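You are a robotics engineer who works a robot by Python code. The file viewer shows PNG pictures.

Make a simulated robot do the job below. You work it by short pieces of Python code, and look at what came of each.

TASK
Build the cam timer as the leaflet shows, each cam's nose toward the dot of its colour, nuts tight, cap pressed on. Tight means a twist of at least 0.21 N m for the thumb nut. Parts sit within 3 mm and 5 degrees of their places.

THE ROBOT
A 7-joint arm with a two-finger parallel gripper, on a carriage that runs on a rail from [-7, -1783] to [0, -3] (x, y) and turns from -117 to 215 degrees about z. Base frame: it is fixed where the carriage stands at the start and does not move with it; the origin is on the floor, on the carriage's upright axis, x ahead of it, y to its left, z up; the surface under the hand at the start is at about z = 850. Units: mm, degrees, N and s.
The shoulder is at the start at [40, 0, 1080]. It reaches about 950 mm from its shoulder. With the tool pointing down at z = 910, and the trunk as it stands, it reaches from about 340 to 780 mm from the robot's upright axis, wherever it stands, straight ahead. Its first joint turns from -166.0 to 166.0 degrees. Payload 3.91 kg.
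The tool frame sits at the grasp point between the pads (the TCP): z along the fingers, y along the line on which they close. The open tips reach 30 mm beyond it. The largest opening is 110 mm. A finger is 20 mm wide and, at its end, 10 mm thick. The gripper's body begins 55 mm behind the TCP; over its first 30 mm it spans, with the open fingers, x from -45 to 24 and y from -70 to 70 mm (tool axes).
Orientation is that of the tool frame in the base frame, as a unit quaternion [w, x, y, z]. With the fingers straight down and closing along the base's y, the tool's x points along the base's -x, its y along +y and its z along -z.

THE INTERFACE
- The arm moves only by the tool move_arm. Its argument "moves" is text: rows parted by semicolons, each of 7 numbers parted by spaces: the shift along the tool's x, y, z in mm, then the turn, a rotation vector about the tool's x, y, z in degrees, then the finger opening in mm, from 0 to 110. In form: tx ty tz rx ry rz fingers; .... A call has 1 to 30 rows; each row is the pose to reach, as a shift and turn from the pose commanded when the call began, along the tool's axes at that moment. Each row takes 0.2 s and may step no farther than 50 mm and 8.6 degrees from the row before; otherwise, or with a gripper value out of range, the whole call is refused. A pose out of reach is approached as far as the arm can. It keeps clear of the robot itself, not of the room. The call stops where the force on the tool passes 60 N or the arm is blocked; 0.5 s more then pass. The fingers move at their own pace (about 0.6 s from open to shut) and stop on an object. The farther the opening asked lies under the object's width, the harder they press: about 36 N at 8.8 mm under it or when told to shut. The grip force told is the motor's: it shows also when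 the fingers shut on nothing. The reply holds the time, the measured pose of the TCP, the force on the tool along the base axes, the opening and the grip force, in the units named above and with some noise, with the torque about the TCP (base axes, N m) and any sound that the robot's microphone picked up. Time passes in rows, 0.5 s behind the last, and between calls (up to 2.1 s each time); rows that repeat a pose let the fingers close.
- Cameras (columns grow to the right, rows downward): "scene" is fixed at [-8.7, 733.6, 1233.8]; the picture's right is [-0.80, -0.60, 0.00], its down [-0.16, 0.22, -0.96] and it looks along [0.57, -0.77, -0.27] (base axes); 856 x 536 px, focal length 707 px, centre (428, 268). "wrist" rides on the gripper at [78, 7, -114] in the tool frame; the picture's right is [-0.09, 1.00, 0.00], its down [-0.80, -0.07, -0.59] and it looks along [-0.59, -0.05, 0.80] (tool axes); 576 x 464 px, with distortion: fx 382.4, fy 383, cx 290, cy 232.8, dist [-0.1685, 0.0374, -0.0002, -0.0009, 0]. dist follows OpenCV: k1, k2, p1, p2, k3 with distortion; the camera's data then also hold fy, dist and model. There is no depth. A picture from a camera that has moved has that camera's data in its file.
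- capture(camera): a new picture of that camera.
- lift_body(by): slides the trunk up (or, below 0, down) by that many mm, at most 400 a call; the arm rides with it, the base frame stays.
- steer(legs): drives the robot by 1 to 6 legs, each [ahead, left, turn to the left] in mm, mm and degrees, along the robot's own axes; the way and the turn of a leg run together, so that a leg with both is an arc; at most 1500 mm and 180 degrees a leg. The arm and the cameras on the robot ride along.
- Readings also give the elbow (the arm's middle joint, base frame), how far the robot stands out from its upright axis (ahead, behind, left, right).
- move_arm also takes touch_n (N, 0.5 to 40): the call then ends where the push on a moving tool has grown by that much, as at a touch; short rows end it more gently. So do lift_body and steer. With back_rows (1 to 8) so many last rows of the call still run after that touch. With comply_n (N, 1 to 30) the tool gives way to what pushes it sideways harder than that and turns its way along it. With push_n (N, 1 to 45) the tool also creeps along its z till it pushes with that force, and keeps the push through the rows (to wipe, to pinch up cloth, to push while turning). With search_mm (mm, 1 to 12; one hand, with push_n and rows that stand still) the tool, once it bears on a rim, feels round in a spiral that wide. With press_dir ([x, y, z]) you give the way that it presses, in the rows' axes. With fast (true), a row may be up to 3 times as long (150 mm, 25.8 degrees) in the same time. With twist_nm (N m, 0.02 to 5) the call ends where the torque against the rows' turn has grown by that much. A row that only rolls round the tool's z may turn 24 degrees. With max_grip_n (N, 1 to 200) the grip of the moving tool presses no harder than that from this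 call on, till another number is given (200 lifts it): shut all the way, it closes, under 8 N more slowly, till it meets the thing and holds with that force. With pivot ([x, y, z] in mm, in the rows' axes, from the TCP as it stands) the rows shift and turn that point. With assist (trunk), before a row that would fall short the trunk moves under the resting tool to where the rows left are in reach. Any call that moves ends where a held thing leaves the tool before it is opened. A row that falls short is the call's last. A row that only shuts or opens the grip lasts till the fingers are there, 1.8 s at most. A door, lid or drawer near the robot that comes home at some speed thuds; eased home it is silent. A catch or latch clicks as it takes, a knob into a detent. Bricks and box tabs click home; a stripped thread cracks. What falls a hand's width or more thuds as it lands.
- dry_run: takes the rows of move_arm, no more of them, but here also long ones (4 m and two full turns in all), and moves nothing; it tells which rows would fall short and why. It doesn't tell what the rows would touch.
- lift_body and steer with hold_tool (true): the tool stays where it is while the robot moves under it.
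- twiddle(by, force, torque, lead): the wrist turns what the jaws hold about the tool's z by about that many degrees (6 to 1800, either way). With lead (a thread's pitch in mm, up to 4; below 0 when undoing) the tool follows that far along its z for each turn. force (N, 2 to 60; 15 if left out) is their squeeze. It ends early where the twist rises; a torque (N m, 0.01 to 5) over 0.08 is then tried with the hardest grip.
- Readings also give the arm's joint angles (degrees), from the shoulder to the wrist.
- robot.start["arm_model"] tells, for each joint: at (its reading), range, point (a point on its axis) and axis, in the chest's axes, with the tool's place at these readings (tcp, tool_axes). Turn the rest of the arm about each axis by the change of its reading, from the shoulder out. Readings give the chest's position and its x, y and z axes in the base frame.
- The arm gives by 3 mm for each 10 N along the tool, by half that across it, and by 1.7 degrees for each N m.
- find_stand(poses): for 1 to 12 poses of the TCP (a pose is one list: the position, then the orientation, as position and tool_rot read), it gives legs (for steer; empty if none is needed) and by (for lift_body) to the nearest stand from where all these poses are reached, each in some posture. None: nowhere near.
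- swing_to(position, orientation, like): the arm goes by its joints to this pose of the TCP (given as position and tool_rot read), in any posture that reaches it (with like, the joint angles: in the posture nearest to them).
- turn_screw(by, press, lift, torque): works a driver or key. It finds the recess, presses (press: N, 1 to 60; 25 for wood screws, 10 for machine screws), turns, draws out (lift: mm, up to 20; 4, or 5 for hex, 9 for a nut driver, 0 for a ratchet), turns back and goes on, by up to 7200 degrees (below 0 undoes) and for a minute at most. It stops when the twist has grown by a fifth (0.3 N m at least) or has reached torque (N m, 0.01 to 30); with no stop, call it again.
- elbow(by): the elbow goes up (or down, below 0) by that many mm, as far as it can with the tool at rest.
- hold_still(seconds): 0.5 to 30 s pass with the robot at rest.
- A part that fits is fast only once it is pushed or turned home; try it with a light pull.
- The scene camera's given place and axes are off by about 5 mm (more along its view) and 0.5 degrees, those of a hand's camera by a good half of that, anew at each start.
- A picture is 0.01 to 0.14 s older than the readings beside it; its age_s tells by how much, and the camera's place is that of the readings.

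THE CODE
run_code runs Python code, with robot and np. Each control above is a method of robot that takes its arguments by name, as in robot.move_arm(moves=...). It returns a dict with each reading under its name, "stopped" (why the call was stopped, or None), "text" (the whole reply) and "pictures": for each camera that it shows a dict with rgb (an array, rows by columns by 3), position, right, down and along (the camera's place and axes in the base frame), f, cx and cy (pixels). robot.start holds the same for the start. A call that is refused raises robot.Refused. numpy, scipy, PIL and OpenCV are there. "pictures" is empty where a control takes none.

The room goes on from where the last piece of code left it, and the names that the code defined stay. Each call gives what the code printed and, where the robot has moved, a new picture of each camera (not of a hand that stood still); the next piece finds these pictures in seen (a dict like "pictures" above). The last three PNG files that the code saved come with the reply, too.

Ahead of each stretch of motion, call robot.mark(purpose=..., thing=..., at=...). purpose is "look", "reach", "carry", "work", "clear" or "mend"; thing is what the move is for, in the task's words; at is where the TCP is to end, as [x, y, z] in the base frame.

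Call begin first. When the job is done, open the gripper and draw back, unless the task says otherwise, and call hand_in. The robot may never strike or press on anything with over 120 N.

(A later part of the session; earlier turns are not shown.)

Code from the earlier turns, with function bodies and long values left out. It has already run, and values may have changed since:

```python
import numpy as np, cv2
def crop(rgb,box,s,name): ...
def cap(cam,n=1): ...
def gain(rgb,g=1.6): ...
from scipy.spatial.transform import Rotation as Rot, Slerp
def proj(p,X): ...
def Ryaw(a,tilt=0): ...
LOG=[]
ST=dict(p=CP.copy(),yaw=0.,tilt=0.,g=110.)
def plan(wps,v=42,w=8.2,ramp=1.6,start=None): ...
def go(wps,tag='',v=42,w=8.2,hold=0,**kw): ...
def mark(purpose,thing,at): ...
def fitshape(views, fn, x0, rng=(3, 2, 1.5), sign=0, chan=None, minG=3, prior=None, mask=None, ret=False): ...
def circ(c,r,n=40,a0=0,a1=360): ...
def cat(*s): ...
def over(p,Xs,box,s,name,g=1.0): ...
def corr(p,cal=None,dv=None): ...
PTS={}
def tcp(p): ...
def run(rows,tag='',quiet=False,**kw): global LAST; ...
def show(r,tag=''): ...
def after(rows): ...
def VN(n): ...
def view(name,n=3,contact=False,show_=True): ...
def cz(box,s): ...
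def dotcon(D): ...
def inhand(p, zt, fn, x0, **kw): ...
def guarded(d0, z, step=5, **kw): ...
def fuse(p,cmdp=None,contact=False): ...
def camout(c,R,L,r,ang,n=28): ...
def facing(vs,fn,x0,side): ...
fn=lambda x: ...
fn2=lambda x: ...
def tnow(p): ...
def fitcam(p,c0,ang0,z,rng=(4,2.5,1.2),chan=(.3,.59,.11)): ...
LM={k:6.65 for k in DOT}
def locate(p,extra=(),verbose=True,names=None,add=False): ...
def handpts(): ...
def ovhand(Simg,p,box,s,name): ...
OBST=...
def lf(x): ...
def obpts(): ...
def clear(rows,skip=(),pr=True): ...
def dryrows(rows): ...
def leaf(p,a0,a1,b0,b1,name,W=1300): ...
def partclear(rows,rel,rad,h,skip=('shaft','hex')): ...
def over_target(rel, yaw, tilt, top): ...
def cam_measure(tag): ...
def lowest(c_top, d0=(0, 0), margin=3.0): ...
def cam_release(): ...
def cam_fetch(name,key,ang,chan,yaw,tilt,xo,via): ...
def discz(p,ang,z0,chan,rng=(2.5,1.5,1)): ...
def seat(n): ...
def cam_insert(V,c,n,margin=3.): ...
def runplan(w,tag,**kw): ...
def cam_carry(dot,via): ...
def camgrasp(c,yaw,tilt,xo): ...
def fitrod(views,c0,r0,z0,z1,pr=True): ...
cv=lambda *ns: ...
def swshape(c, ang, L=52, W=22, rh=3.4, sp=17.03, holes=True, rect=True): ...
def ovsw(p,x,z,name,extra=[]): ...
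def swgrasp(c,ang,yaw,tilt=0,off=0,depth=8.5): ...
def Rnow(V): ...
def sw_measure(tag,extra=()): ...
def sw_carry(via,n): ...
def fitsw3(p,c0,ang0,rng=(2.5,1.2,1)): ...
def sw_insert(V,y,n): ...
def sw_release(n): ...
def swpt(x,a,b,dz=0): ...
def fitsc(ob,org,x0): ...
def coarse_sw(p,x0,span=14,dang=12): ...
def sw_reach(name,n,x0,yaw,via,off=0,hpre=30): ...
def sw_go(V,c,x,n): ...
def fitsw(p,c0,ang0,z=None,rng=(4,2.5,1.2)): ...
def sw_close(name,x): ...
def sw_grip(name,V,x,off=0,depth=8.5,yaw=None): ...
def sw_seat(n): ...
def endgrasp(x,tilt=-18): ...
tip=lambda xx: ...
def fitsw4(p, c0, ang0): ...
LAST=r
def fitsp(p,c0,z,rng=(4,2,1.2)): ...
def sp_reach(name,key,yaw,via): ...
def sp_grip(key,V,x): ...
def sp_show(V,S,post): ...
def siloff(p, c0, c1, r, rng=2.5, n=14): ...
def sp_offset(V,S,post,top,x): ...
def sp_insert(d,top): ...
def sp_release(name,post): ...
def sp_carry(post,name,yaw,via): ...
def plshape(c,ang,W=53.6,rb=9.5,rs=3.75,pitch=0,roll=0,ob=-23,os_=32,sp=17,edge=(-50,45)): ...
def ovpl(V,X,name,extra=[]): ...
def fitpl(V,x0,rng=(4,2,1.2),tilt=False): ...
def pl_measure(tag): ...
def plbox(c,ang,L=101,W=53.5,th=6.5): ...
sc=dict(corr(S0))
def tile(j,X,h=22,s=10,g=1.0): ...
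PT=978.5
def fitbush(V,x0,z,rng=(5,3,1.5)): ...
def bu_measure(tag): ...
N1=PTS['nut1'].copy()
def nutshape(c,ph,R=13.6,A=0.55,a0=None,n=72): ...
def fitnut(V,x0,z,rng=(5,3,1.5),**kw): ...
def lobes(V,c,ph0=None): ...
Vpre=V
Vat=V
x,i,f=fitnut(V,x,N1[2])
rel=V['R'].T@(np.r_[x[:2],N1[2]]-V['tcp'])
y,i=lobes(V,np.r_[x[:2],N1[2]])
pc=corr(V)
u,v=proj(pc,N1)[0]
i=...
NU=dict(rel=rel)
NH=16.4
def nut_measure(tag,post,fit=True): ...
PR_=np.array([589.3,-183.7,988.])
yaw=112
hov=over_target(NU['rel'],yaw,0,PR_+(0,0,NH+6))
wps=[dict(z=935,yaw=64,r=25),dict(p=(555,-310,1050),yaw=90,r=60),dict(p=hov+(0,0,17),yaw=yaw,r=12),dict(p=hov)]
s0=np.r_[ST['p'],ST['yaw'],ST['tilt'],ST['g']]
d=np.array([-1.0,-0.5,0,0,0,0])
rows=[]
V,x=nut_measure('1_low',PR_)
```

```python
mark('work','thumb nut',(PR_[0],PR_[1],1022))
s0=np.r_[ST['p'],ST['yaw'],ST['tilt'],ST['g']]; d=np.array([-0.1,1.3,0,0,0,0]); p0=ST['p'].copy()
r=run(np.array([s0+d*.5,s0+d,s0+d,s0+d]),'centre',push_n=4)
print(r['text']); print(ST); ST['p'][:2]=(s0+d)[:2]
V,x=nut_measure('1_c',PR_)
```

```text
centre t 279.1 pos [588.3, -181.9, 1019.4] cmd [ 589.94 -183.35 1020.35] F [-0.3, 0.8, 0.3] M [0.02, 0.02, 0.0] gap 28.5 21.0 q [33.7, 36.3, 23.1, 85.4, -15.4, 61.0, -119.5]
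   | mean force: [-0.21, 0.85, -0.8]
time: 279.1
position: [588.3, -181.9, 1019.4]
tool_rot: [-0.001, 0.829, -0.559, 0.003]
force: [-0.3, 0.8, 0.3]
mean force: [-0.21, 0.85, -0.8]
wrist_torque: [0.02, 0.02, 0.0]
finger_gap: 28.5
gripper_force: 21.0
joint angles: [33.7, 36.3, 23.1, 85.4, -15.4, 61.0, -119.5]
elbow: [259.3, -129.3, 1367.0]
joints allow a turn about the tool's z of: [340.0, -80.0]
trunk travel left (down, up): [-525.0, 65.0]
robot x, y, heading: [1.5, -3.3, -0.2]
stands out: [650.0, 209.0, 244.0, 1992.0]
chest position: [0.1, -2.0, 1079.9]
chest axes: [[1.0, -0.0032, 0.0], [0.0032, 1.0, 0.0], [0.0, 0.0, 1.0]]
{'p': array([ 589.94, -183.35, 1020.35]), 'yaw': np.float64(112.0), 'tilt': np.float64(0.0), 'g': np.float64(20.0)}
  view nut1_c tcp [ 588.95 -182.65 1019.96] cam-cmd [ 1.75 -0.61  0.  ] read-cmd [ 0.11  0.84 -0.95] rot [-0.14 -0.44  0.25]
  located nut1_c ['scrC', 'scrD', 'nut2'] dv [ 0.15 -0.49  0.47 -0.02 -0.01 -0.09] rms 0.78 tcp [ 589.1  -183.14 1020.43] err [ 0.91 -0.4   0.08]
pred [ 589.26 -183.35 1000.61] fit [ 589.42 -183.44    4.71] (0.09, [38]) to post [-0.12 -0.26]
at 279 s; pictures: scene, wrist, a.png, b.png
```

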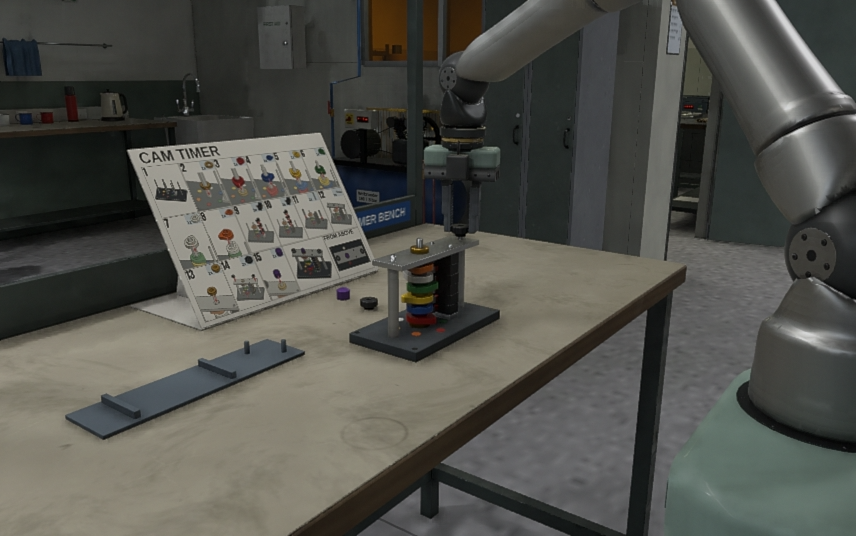

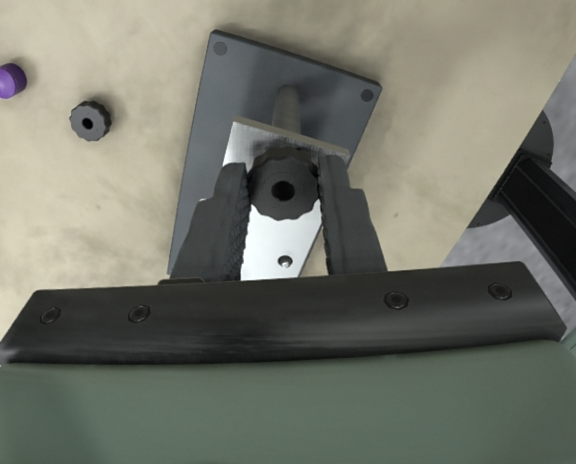

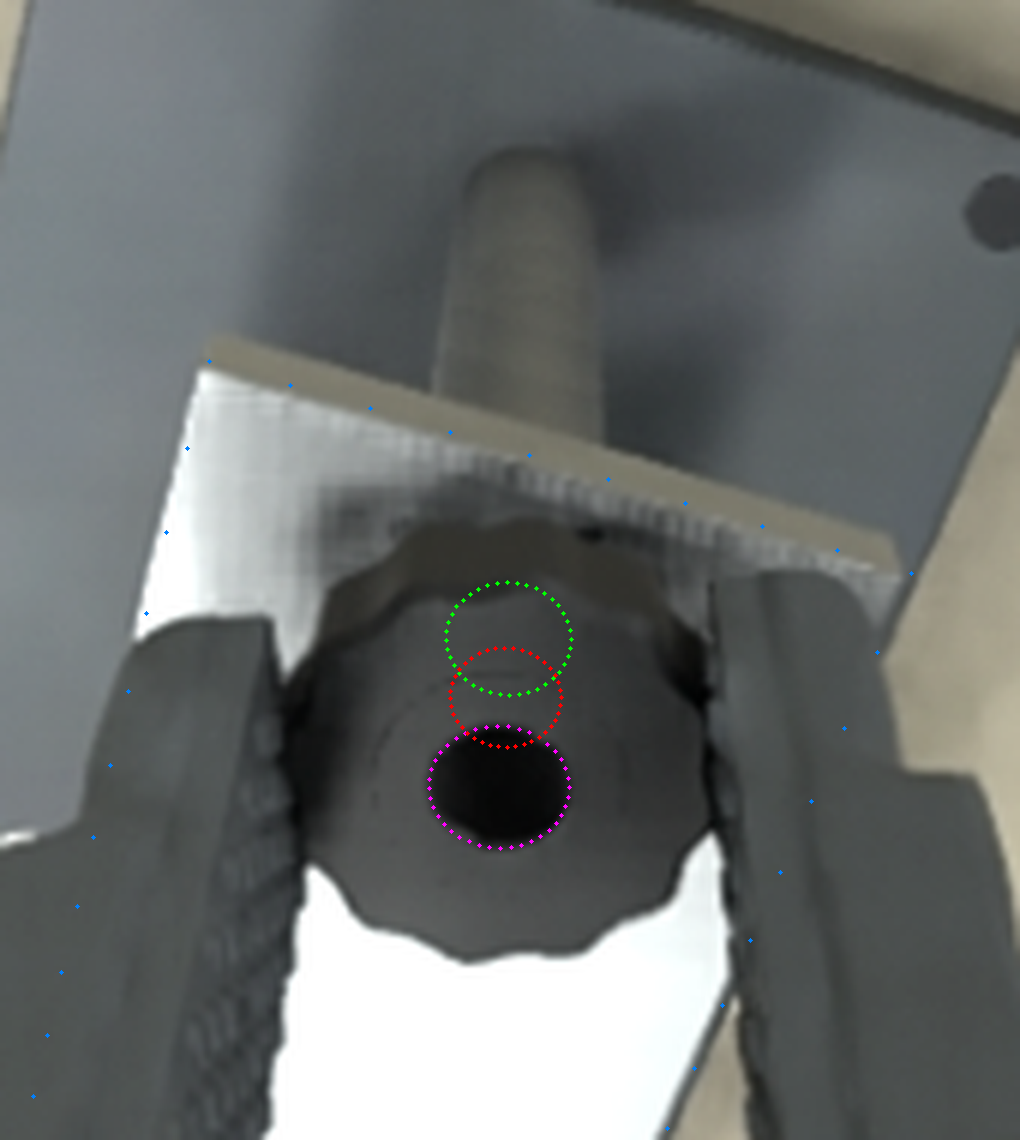

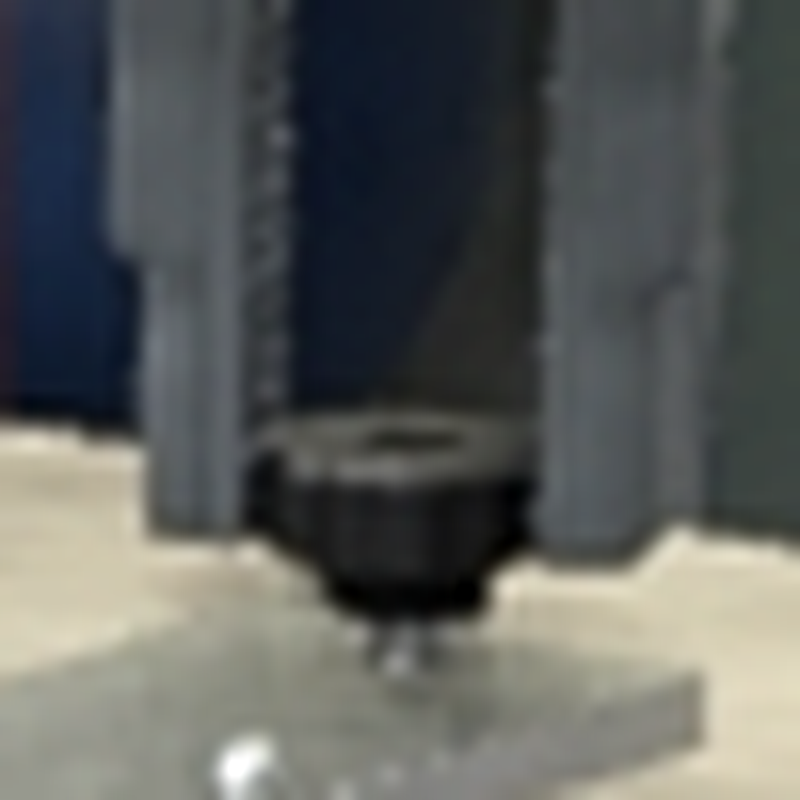

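```python
def roll(angs,g,dz=None,tag='roll',**kw):
    # pure rolls about tool z (positive = clockwise from above); keeps ST's xy
    global LAST
    dz=np.zeros(len(angs)) if dz is None else dz
    gs=[g]*len(angs) if np.isscalar(g) else g
    r=robot.move_arm(moves='; '.join('0 0 %.3f 0 0 %.3f %.1f'%(z,a,gg) for a,z,gg in zip(angs,dz,gs)),**kw); LAST=r
    t,R=tcp(cap('wrist')); 
    if r['stopped']:
        A=np.linspace(min(0,min(angs)),max(0,max(angs)),2000); e=[Rot.from_matrix(R@Ryaw(ST['yaw']-a).T).magnitude() for a in A]; a=A[np.argmin(e)]
        ST['yaw']-=a; ST['p'][2]=t[2]
    else:
        ST['yaw']-=angs[-1]; ST['p'][2]=t[2] if 'push_n' in kw else ST['p'][2]-dz[-1]
    ST['g']=gs[-1]; LOG.append((tag,dict(ST),{k:v for k,v in r.items() if k!='pictures'})); show(r,tag); print('  yaw',ST['yaw']); return r
mark('work','thumb nut',(PR_[0],PR_[1],1016))
angs=[0,4,14,32,55,78,101,124,147,170,193,216,238,256,264]
r=roll(angs,20,push_n=4,twist_nm=0.15)
print(r['text'])
V,x=nut_measure('1_t1',PR_)
```

```text
roll t 282.7 pos [589.1, -183.5, 1020.1] cmd [ 588.19 -182.74 1019.68] F [0.7, -0.4, 2.6] M [0.05, 0.01, 0.04] gap 28.5 20.7 q [-5.3, 39.3, -35.7, 85.1, 24.3, 63.4, 116.5]
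  yaw -152.0
time: 282.7
position: [589.1, -183.5, 1020.1]
tool_rot: [0.002, 0.97, 0.243, -0.001]
force: [0.7, -0.4, 2.6]
wrist_torque: [0.05, 0.01, 0.04]
finger_gap: 28.5
gripper_force: 20.7
joint angles: [-5.3, 39.3, -35.7, 85.1, 24.3, 63.4, 116.5]
elbow: [303.5, 1.5, 1353.1]
joints allow a turn about the tool's z of: [80.0, -340.0]
trunk travel left (down, up): [-525.0, 65.0]
robot x, y, heading: [1.5, -3.3, -0.2]
stands out: [688.0, 209.0, 244.0, 1992.0]
chest position: [0.1, -1.9, 1079.9]
chest axes: [[1.0, -0.0032, 0.0001], [0.0032, 1.0, -0.0002], [-0.0001, 0.0002, 1.0]]
  view nut1_t1 tcp [ 588.71 -183.16 1019.85] cam-cmd [ 0.38 -0.27  0.  ] read-cmd [ 0.91 -0.76  0.42] rot [-0.09 -0.05  0.21]
  located nut1_t1 ['blue', 'scrD'] dv [ 0.19 -0.47 -0.16 -0.04 -0.02  0.  ] rms 0.20 tcp [ 588.91 -183.63 1019.69] err [ 0.72 -0.89  0.01]
pred [ 589.09 -183.65  999.87] fit [ 589.36 -183.67    4.42] (0.22, [34]) to post [-0.06 -0.03]
at 283 s; pictures: scene, wrist, a.png, b.png
```

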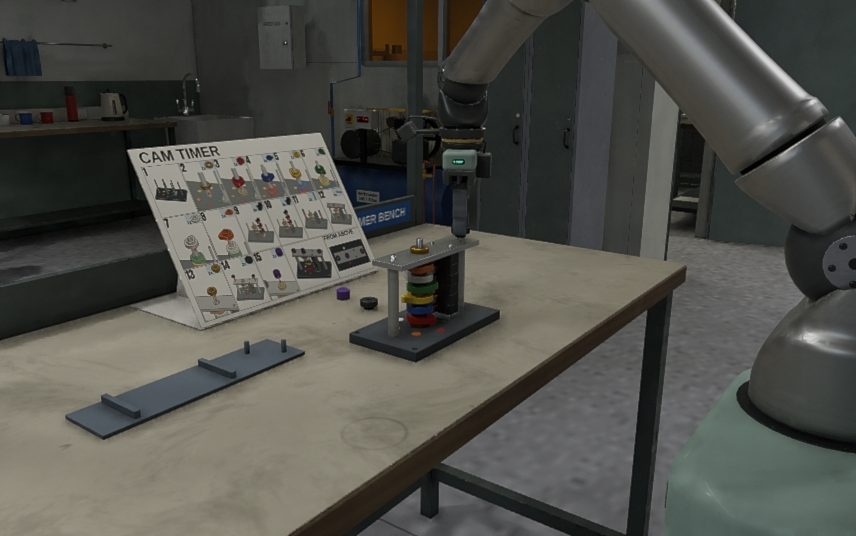

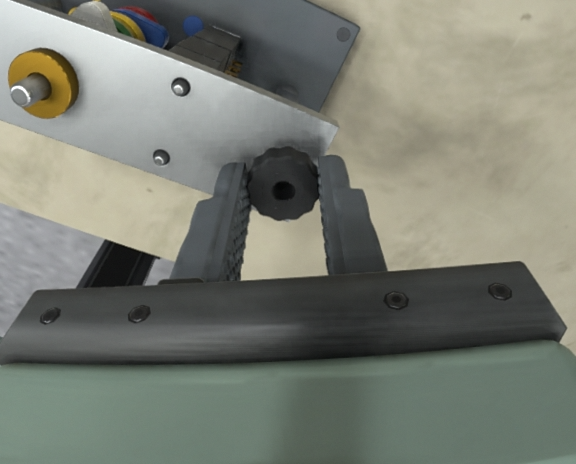

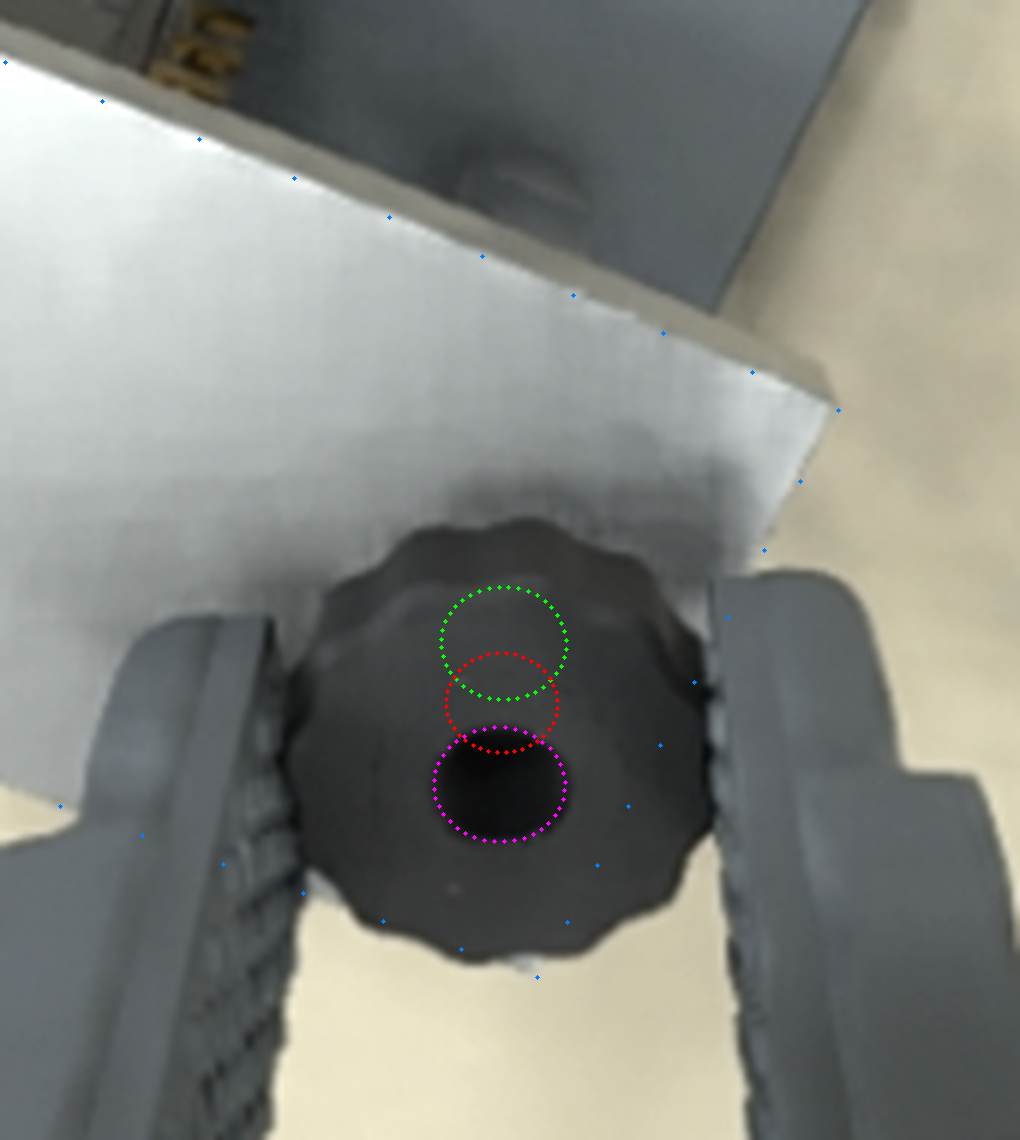

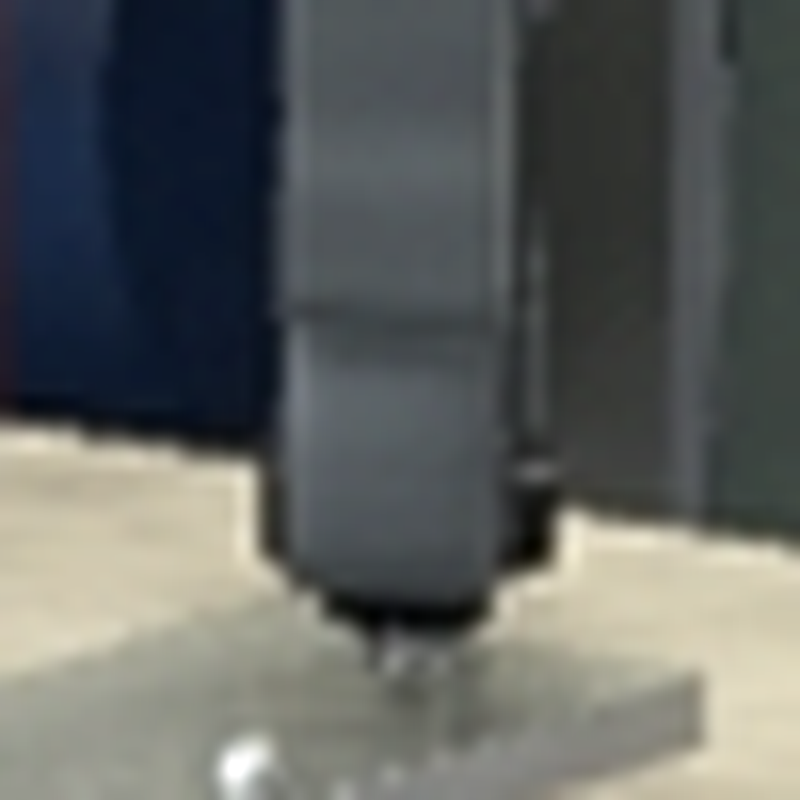

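```python
mark('work','thumb nut',(PR_[0],PR_[1],1015))
r=robot.twiddle(by=1800,force=15,torque=0.3,lead=1.25); LAST=r
print(r['text'])
t,R=tcp(cap('wrist')); print(t,R)
s=cap('scene',6); sc['rgb']=s['rgb']; u,v=proj(sc,(PR_[0],PR_[1],995))[0]; crop(gain(s['rgb'],1.8),(int(u)-25,int(v)-30,int(u)+25,int(v)+20),16,'b.png')
```

```text
time: 347.6
position: [590.1, -182.8, 1017.2]
tool_rot: [-0.005, 0.959, -0.284, 0.001]
force: [0.7, -0.3, -0.6]
mean force: [0.05, -0.03, 0.13]
wrist_torque: [0.02, 0.02, -0.01]
finger_gap: 44.9
gripper_force: 0.1
joint angles: [-11.4, 43.1, -46.7, 85.4, 33.6, 66.0, 171.4]
elbow: [319.8, 26.5, 1341.0]
trunk travel left (down, up): [-525.0, 65.0]
robot x, y, heading: [1.5, -3.3, -0.2]
stands out: [677.0, 209.0, 244.0, 1992.0]
chest position: [0.2, -2.1, 1079.9]
chest axes: [[1.0, -0.0032, 0.0], [0.0032, 1.0, 0.0], [0.0, 0.0, 1.0]]
fingers rolled: 1140.0
strokes: 7
[ 590.06 -183.87 1015.72] [[ 0.84 -0.54  0.  ]
 [-0.54 -0.84  0.01]
 [ 0.   -0.01 -1.  ]]
at 348 s; pictures: scene, wrist, b.png
```

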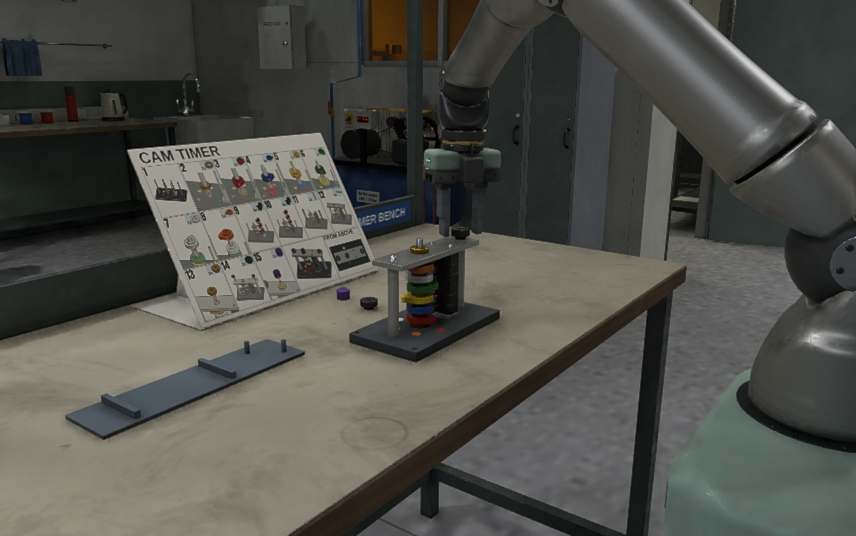

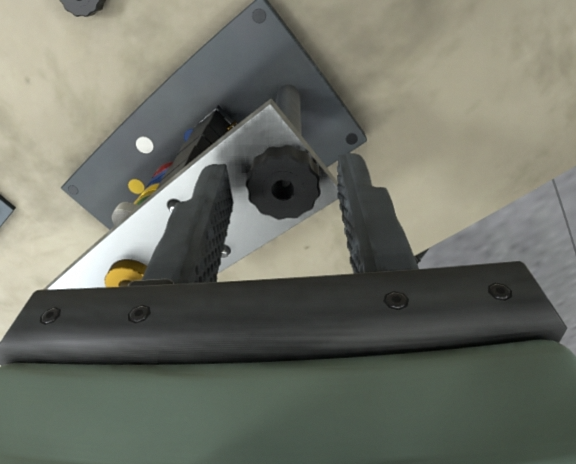

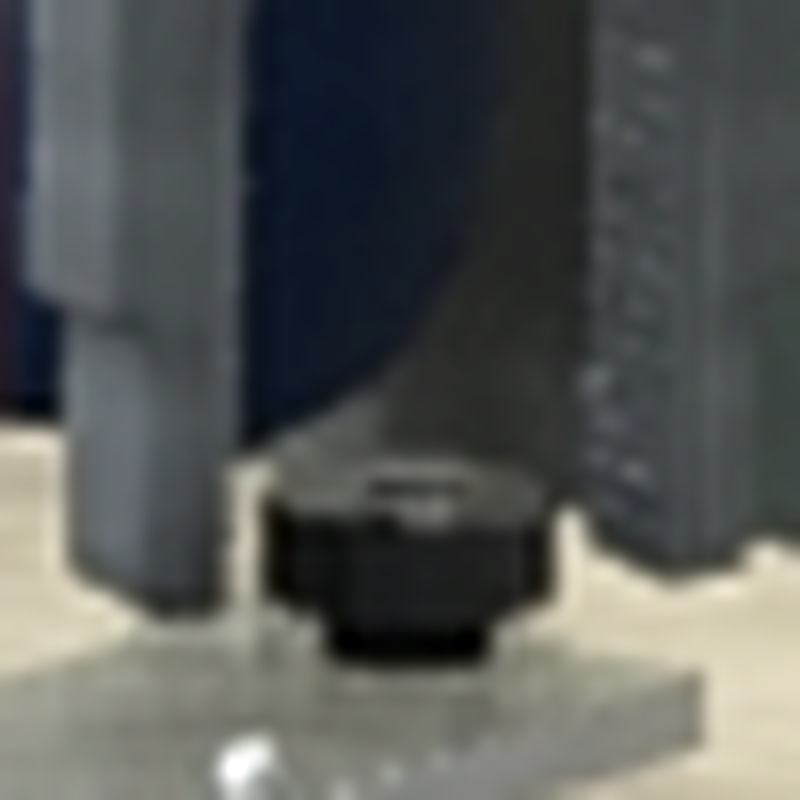

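```python
ST['yaw']=-212.0; ST['p'][2]=1015.7; ST['g']=45
mark('work','thumb nut',(PR_[0],PR_[1],1014.5))
angs=-np.array([10,30,54,78,102,126,150,174,196,210.])
r=roll(angs,38,tag='wind back')
r=robot.twiddle(by=900,force=15,torque=0.3,lead=1.25); LAST=r
print(r['text'])
t,R=tcp(cap('wrist')); print(t,np.degrees(np.arctan2(-R[1,0],-R[0,0])))
s=cap('scene',6); sc['rgb']=s['rgb']; u,v=proj(sc,(PR_[0],PR_[1],995))[0]; crop(gain(s['rgb'],1.8),(int(u)-25,int(v)-30,int(u)+25,int(v)+20),16,'b.png')
```

```text
wind back t 350.0 pos [588.2, -182.8, 1016.7] cmd [ 588.19 -182.74 1015.7 ] F [-0.3, 0.2, 0.1] M [-0.01, 0.01, 0.0] gap 37.9 0.1 q [18.0, 34.6, -0.3, 85.8, 0.5, 59.3, -15.8]
  yaw -2.0
time: 374.9
position: [589.2, -183.9, 1016.8]
tool_rot: [-0.004, 0.248, 0.969, 0.001]
force: [0.1, 0.4, 0.2]
mean force: [0.07, 0.05, 0.04]
wrist_torque: [0.01, 0.01, 0.03]
finger_gap: 45.4
gripper_force: 0.0
joint angles: [14.0, 35.3, -6.3, 84.8, 4.3, 60.6, 7.3]
elbow: [281.4, -67.3, 1369.2]
trunk travel left (down, up): [-525.0, 65.0]
robot x, y, heading: [1.5, -3.3, -0.2]
stands out: [645.0, 209.0, 244.0, 1992.0]
chest position: [0.2, -2.1, 1079.9]
chest axes: [[1.0, -0.0032, 0.0], [0.0032, 1.0, 0.0], [0.0, 0.0, 1.0]]
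fingers rolled: 204.0
strokes: 4
stopped: the twist at the wrist rose to the torque asked for
[ 590.43 -183.75 1017.01] -28.7278876936494
at 375 s; pictures: scene, wrist, b.png
```

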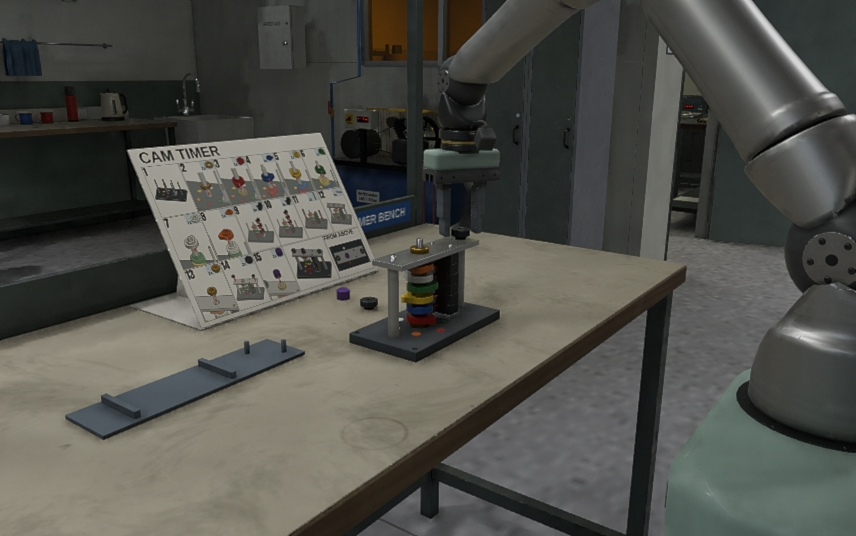

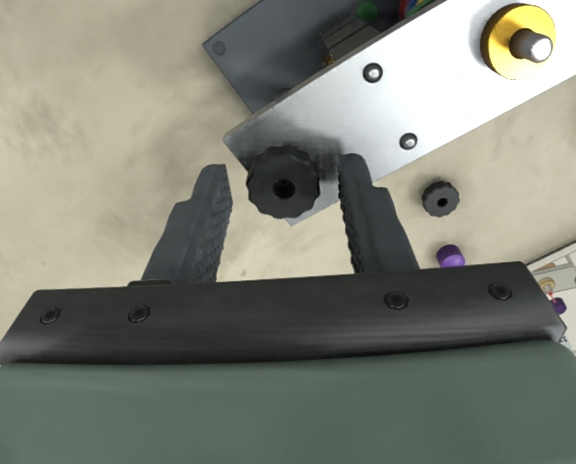

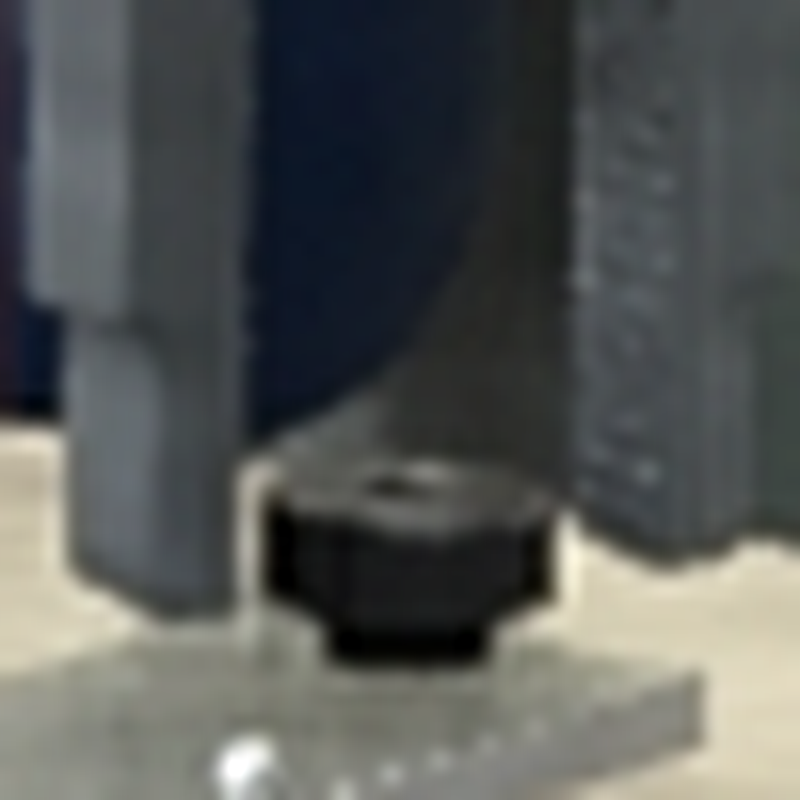

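```python
Vprev=seen_prev if 'seen_prev' in globals() else None
ST['yaw']=-28.7; ST['p'][2]=1015.5; ST['g']=45
V=view('n1_tight',n=6,contact=True); locate(V); pc=corr(V)
# rays: nut hole, and plate features
for z in(994,995,996,997,998):
    x,i,f=fitnut(V,PR_,z,rng=(3,2,1.2)); print(z,x,i)
def plfit2(x):
    o=[circ((32,17,0),3.82,24),circ((32,-17,0),3.82,24)]
    o.append((np.c_[np.linspace(0,96,40),np.full(40,-26.75),np.zeros(40)],np.tile([0,-1,0.],(40,1))))
    o.append((np.c_[np.linspace(-15,45,24),np.full(24,26.75),np.zeros(24)],np.tile([0,1,0.],(24,1))))
    X,N=cat(*o); Q=Rot.from_euler('z',x[3],degrees=True); return Q.apply(X)+x[:3],Q.apply(N)
y,j=fitshape([pc],plfit2,[589.7,-98.7,979,-90.4],rng=(3,2,1.2)); print('plate',y,j)
x,i,f=fitnut(V,PR_,995.5,rng=(3,2,1.2))
over(pc,[(plfit2(y)[0],(255,0,0)),(f(x)[0],(255,0,255))],(200,0,576,250),4,'a.png',1.0)
s=cap('scene',12); sc['rgb']=s['rgb']; u,v=proj(sc,(PR_[0],PR_[1],988))[0]; box=(int(u)-20,int(v)-16,int(u)+20,int(v)+16)
over(sc,[(circ((PR_[0],PR_[1],978.5),8,60)[0],(255,0,0)),(circ((PR_[0],PR_[1],994.9),14.6,80)[0],(0,255,0)),(plbox((589.7,-98.7,978.5),-90.35,L=99),(0,128,255))],box,26,'b.png',2.2)
```

```text
view n1_tight tcp [ 589.82 -183.82 1016.91] cam-cmd [ 2.24 -1.01  1.51] read-cmd [ 1.01 -1.16  1.3 ] rot [ 0.17  0.41 -0.03]
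  located n1_tight ['scrC', 'nut2'] dv [ 0.02  0.04 -0.02  0.01 -0.01 -0.04] rms 0.26 tcp [ 589.83 -183.79 1016.89] err [ 1.64 -1.04  1.39]
994 [ 590.29 -183.78    4.55] (0.18, [40])
995 [ 589.84 -183.45    4.51] (0.18, [40])
996 [ 589.38 -183.12    4.48] (0.18, [40])
997 [ 588.93 -182.79    4.45] (0.18, [40])
998 [ 588.48 -182.46    4.42] (0.18, [40])
plate [590.49 -98.56 978.5  -90.5 ] (0.21, [111])
at 375 s; pictures: a.png, b.png
```

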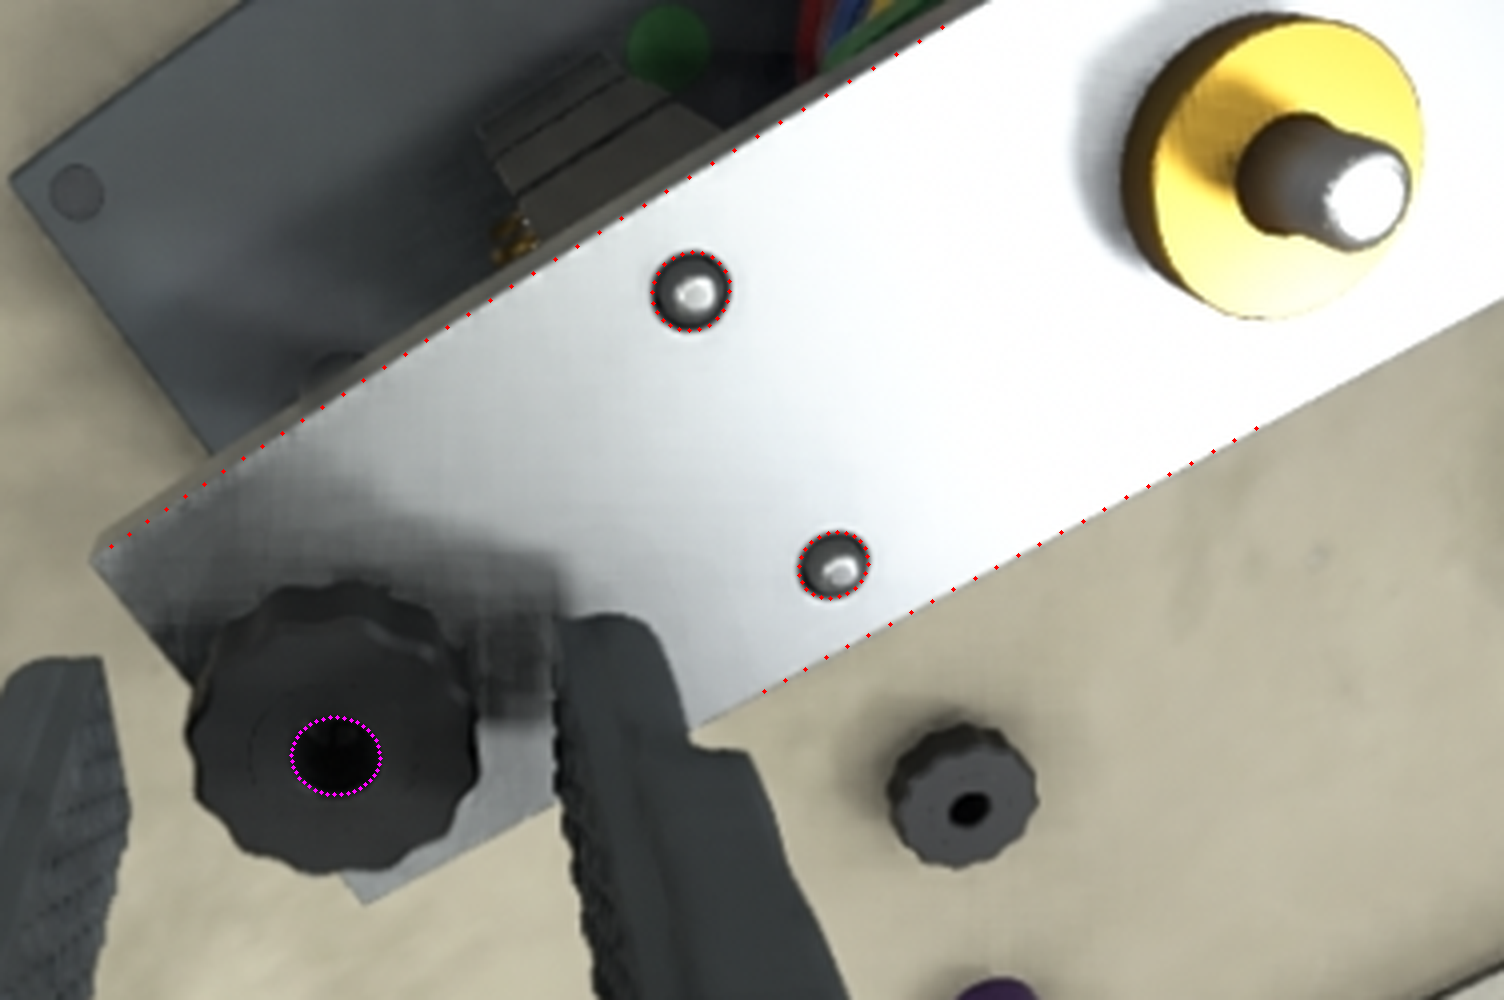

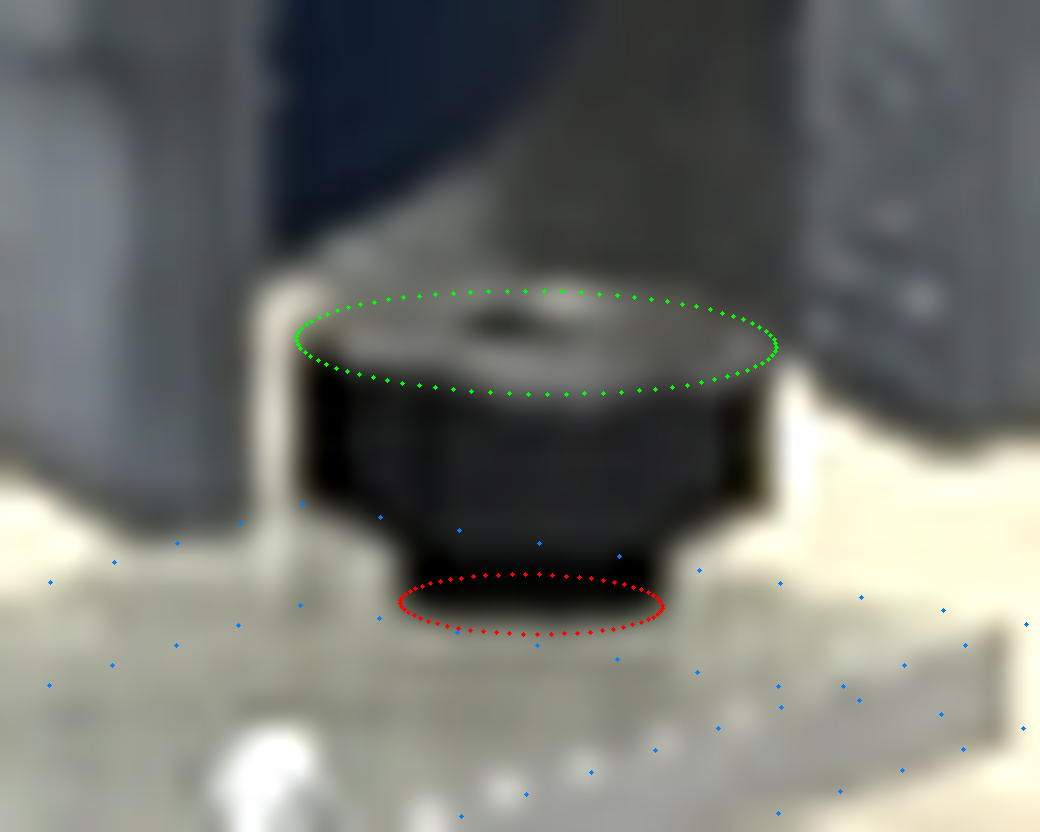

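```python
OBST['nutR']=(np.array([PR_[0],PR_[1],995.5]),15.2)
N2=PTS['nut2'].copy(); N2[2]=866.6
y,i=lobes(V,N2); print(y,i)
yaw2=min([y[0]+15+30*k for k in range(-3,6)],key=lambda a:abs(a-62)); print(yaw2)
OBST['cap']=(PTS['cap'].copy(),10)
wps=[dict(z=1052,r=20),dict(p=(N2[0]-22,N2[1]-8,1040),yaw=yaw2-42,r=60),dict(p=(N2[0],N2[1],916),yaw=yaw2,g=44)]
rows=plan(wps); clear(rows[1:]); print(np.round(rows,1)); print(dryrows(rows))
```

```text
[ 0.16 14.3   0.43] (0.2, [68])
75.1622430846359
  clearance {'postR': (31.9, 'f2', 0), 'rodf': (38.2, 'f1', 1), 'pl7': (39.5, 'f2', 1), 'plc3': (39.1, 'f2', 2), 'nutR': (23.5, 'f2', 1), 'cap': (34.9, 'f2', 12)}
[[ 588.2 -182.7 1028.4  -28.7    0.    45. ]
 [ 598.5 -178.3 1049.7  -23.4    0.    45. ]
 [ 614.2 -171.5 1049.4  -15.3    0.    45. ]
 [ 630.  -164.7 1047.8   -7.2    0.    45. ]
 [ 645.7 -157.9 1046.3    0.8    0.    45. ]
 [ 661.2 -151.2 1044.4    8.9    0.    45. ]
 [ 675.7 -144.9 1040.5   17.     0.    45. ]
 [ 688.8 -139.4 1033.7   25.1    0.    44.9]
 [ 700.2 -134.5 1023.8   33.2    0.    44.9]
 [ 709.6 -130.6 1010.    41.2    0.    44.8]
 [ 716.7 -127.8  991.6   49.3    0.    44.6]
 [ 721.2 -126.1  968.5   57.4    0.    44.4]
 [ 725.5 -124.6  944.6   65.5    0.    44.2]
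 [ 729.2 -123.2  923.5   72.6    0.    44.1]
 [ 730.5 -122.7  916.    75.2    0.    44. ]]
every row is in reach
at 375 s; pictures: scene, wrist
```

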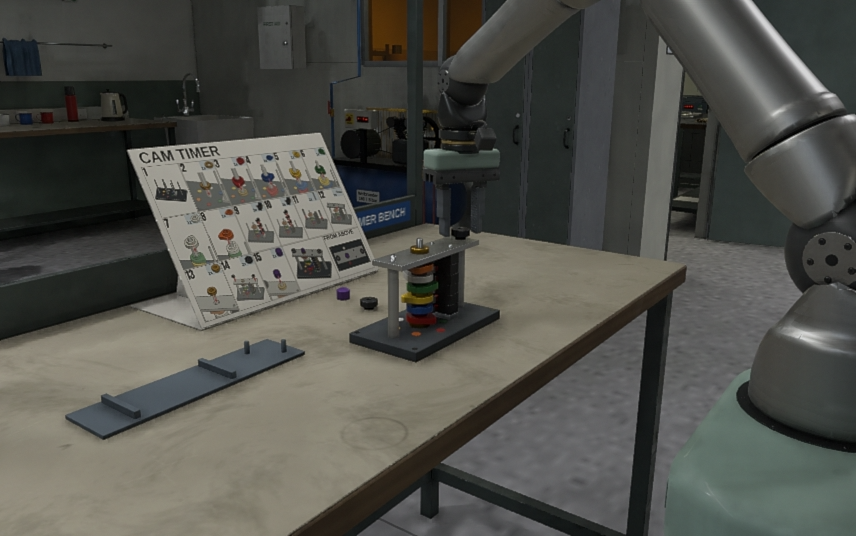

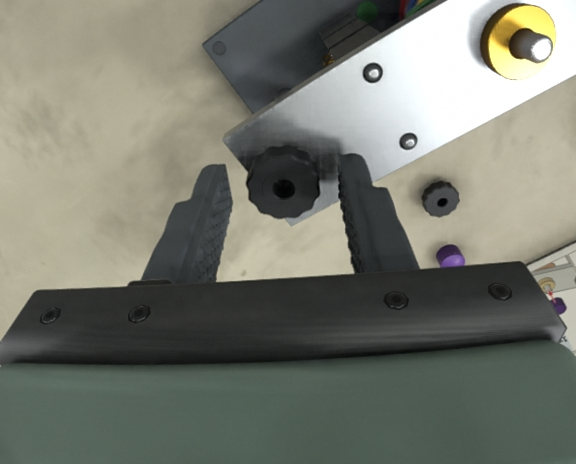

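```python
yaw2=45.2
wps=[dict(z=1054,r=20),dict(p=(N2[0]-14,N2[1]-6,1040),yaw=yaw2-26,r=60),dict(p=(N2[0],N2[1],916),yaw=yaw2,g=44)]
rows=plan(wps); clear(rows[1:]); low=np.array([[N2[0],N2[1],885,yaw2,0,44]]); clear(low); print(len(rows),dryrows(np.vstack([rows,low])))
mark('reach','thumb nut',(N2[0],N2[1],885.5))
r=run(rows,'to nut2')
V=view('n2_pre',n=5); locate(V); LM.pop('nut2')
x,i,f=fitnut(V,N2,N2[2]); y,j=lobes(V,np.r_[x[:2],N2[2]]); print(x,i,y,j)
assert i[0]<.25 and np.linalg.norm(x[:2]-N2[:2])<3
yaw=min([y[0]+15+30*k for k in range(-3,6)],key=lambda a:abs(a-yaw2)); e=np.r_[x[:2],885.6]-tnow(V); print(yaw,e); tgt=ST['p']+e
Vpre=V
r=go([dict(p=tgt+(0,0,13),yaw=yaw,r=6),dict(p=tgt,g=40)],'down',v=14)
V=view('n2_at',n=5); x,i,f=fitnut(V,x,N2[2]); rel=V['R'].T@(np.r_[x[:2],N2[2]]-V['tcp']); print(x,i,rel)
pc=corr(V); u,v=proj(pc,N2)[0]; over(pc,[(f(x)[0],(255,0,255))],(int(u)-80,int(v)-60,int(u)+80,int(v)+60),7,'a.png',1.6)
s=cap('scene',6); u,v=proj(sc,N2)[0]; crop(gain(s['rgb'],1.6),(int(u)-30,int(v)-30,int(u)+30,int(v)+20),14,'b.png')
```

```text
clearance {'postR': (33.4, 'f2', 0), 'nutR': (25.0, 'f2', 1), 'cap': (35.7, 'f2', 9)}
  clearance {'cap': (30.1, 'f2', 0)}
12 every row is in reach
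to nut2 t 377.9 pos [733.0, -122.1, 917.0] cmd [ 730.55 -122.71  916.  ] F [-0.1, -0.4, 0.5] M [-0.04, 0.01, -0.01] gap 43.8 0.1 q [13.2, 63.3, 8.4, 48.1, -7.7, 69.4, -51.6]
  view n2_pre tcp [ 732.53 -122.25  917.11] cam-cmd [2.4  0.53 1.72] read-cmd [2.45 0.61 1.  ] rot [ 0.53  0.43 -0.32]
  located n2_pre ['white', 'scrB'] dv [ 0.58  0.08 -0.03  0.   -0.03 -0.03] rms 0.15 tcp [ 733.11 -122.16  917.08] err [2.56 0.54 1.08]
[ 730.19 -122.69    4.63] (0.07, [40]) [ 0.56 14.69  0.42] (0.1, [72])
45.559352952692706 [ -2.92  -0.53 -31.48]
down t 379.2 pos [728.1, -124.8, 885.5] cmd [ 727.63 -123.24  884.52] F [0.7, 0.8, 0.3] M [0.0, 0.03, -0.01] gap 40.6 0.1 q [13.4, 64.8, 8.3, 50.4, -7.9, 65.7, -51.9]
  view n2_at tcp [ 728.92 -124.45  885.4 ] cam-cmd [ 2.68 -1.41  1.18] read-cmd [ 0.47 -1.56  0.98] rot [ 0.52  0.34 -0.32]
[ 729.99 -122.83    4.69] (0.07, [40]) [-1.86  0.18 18.81]
at 379 s; pictures: scene, wrist, a.png, b.png
```

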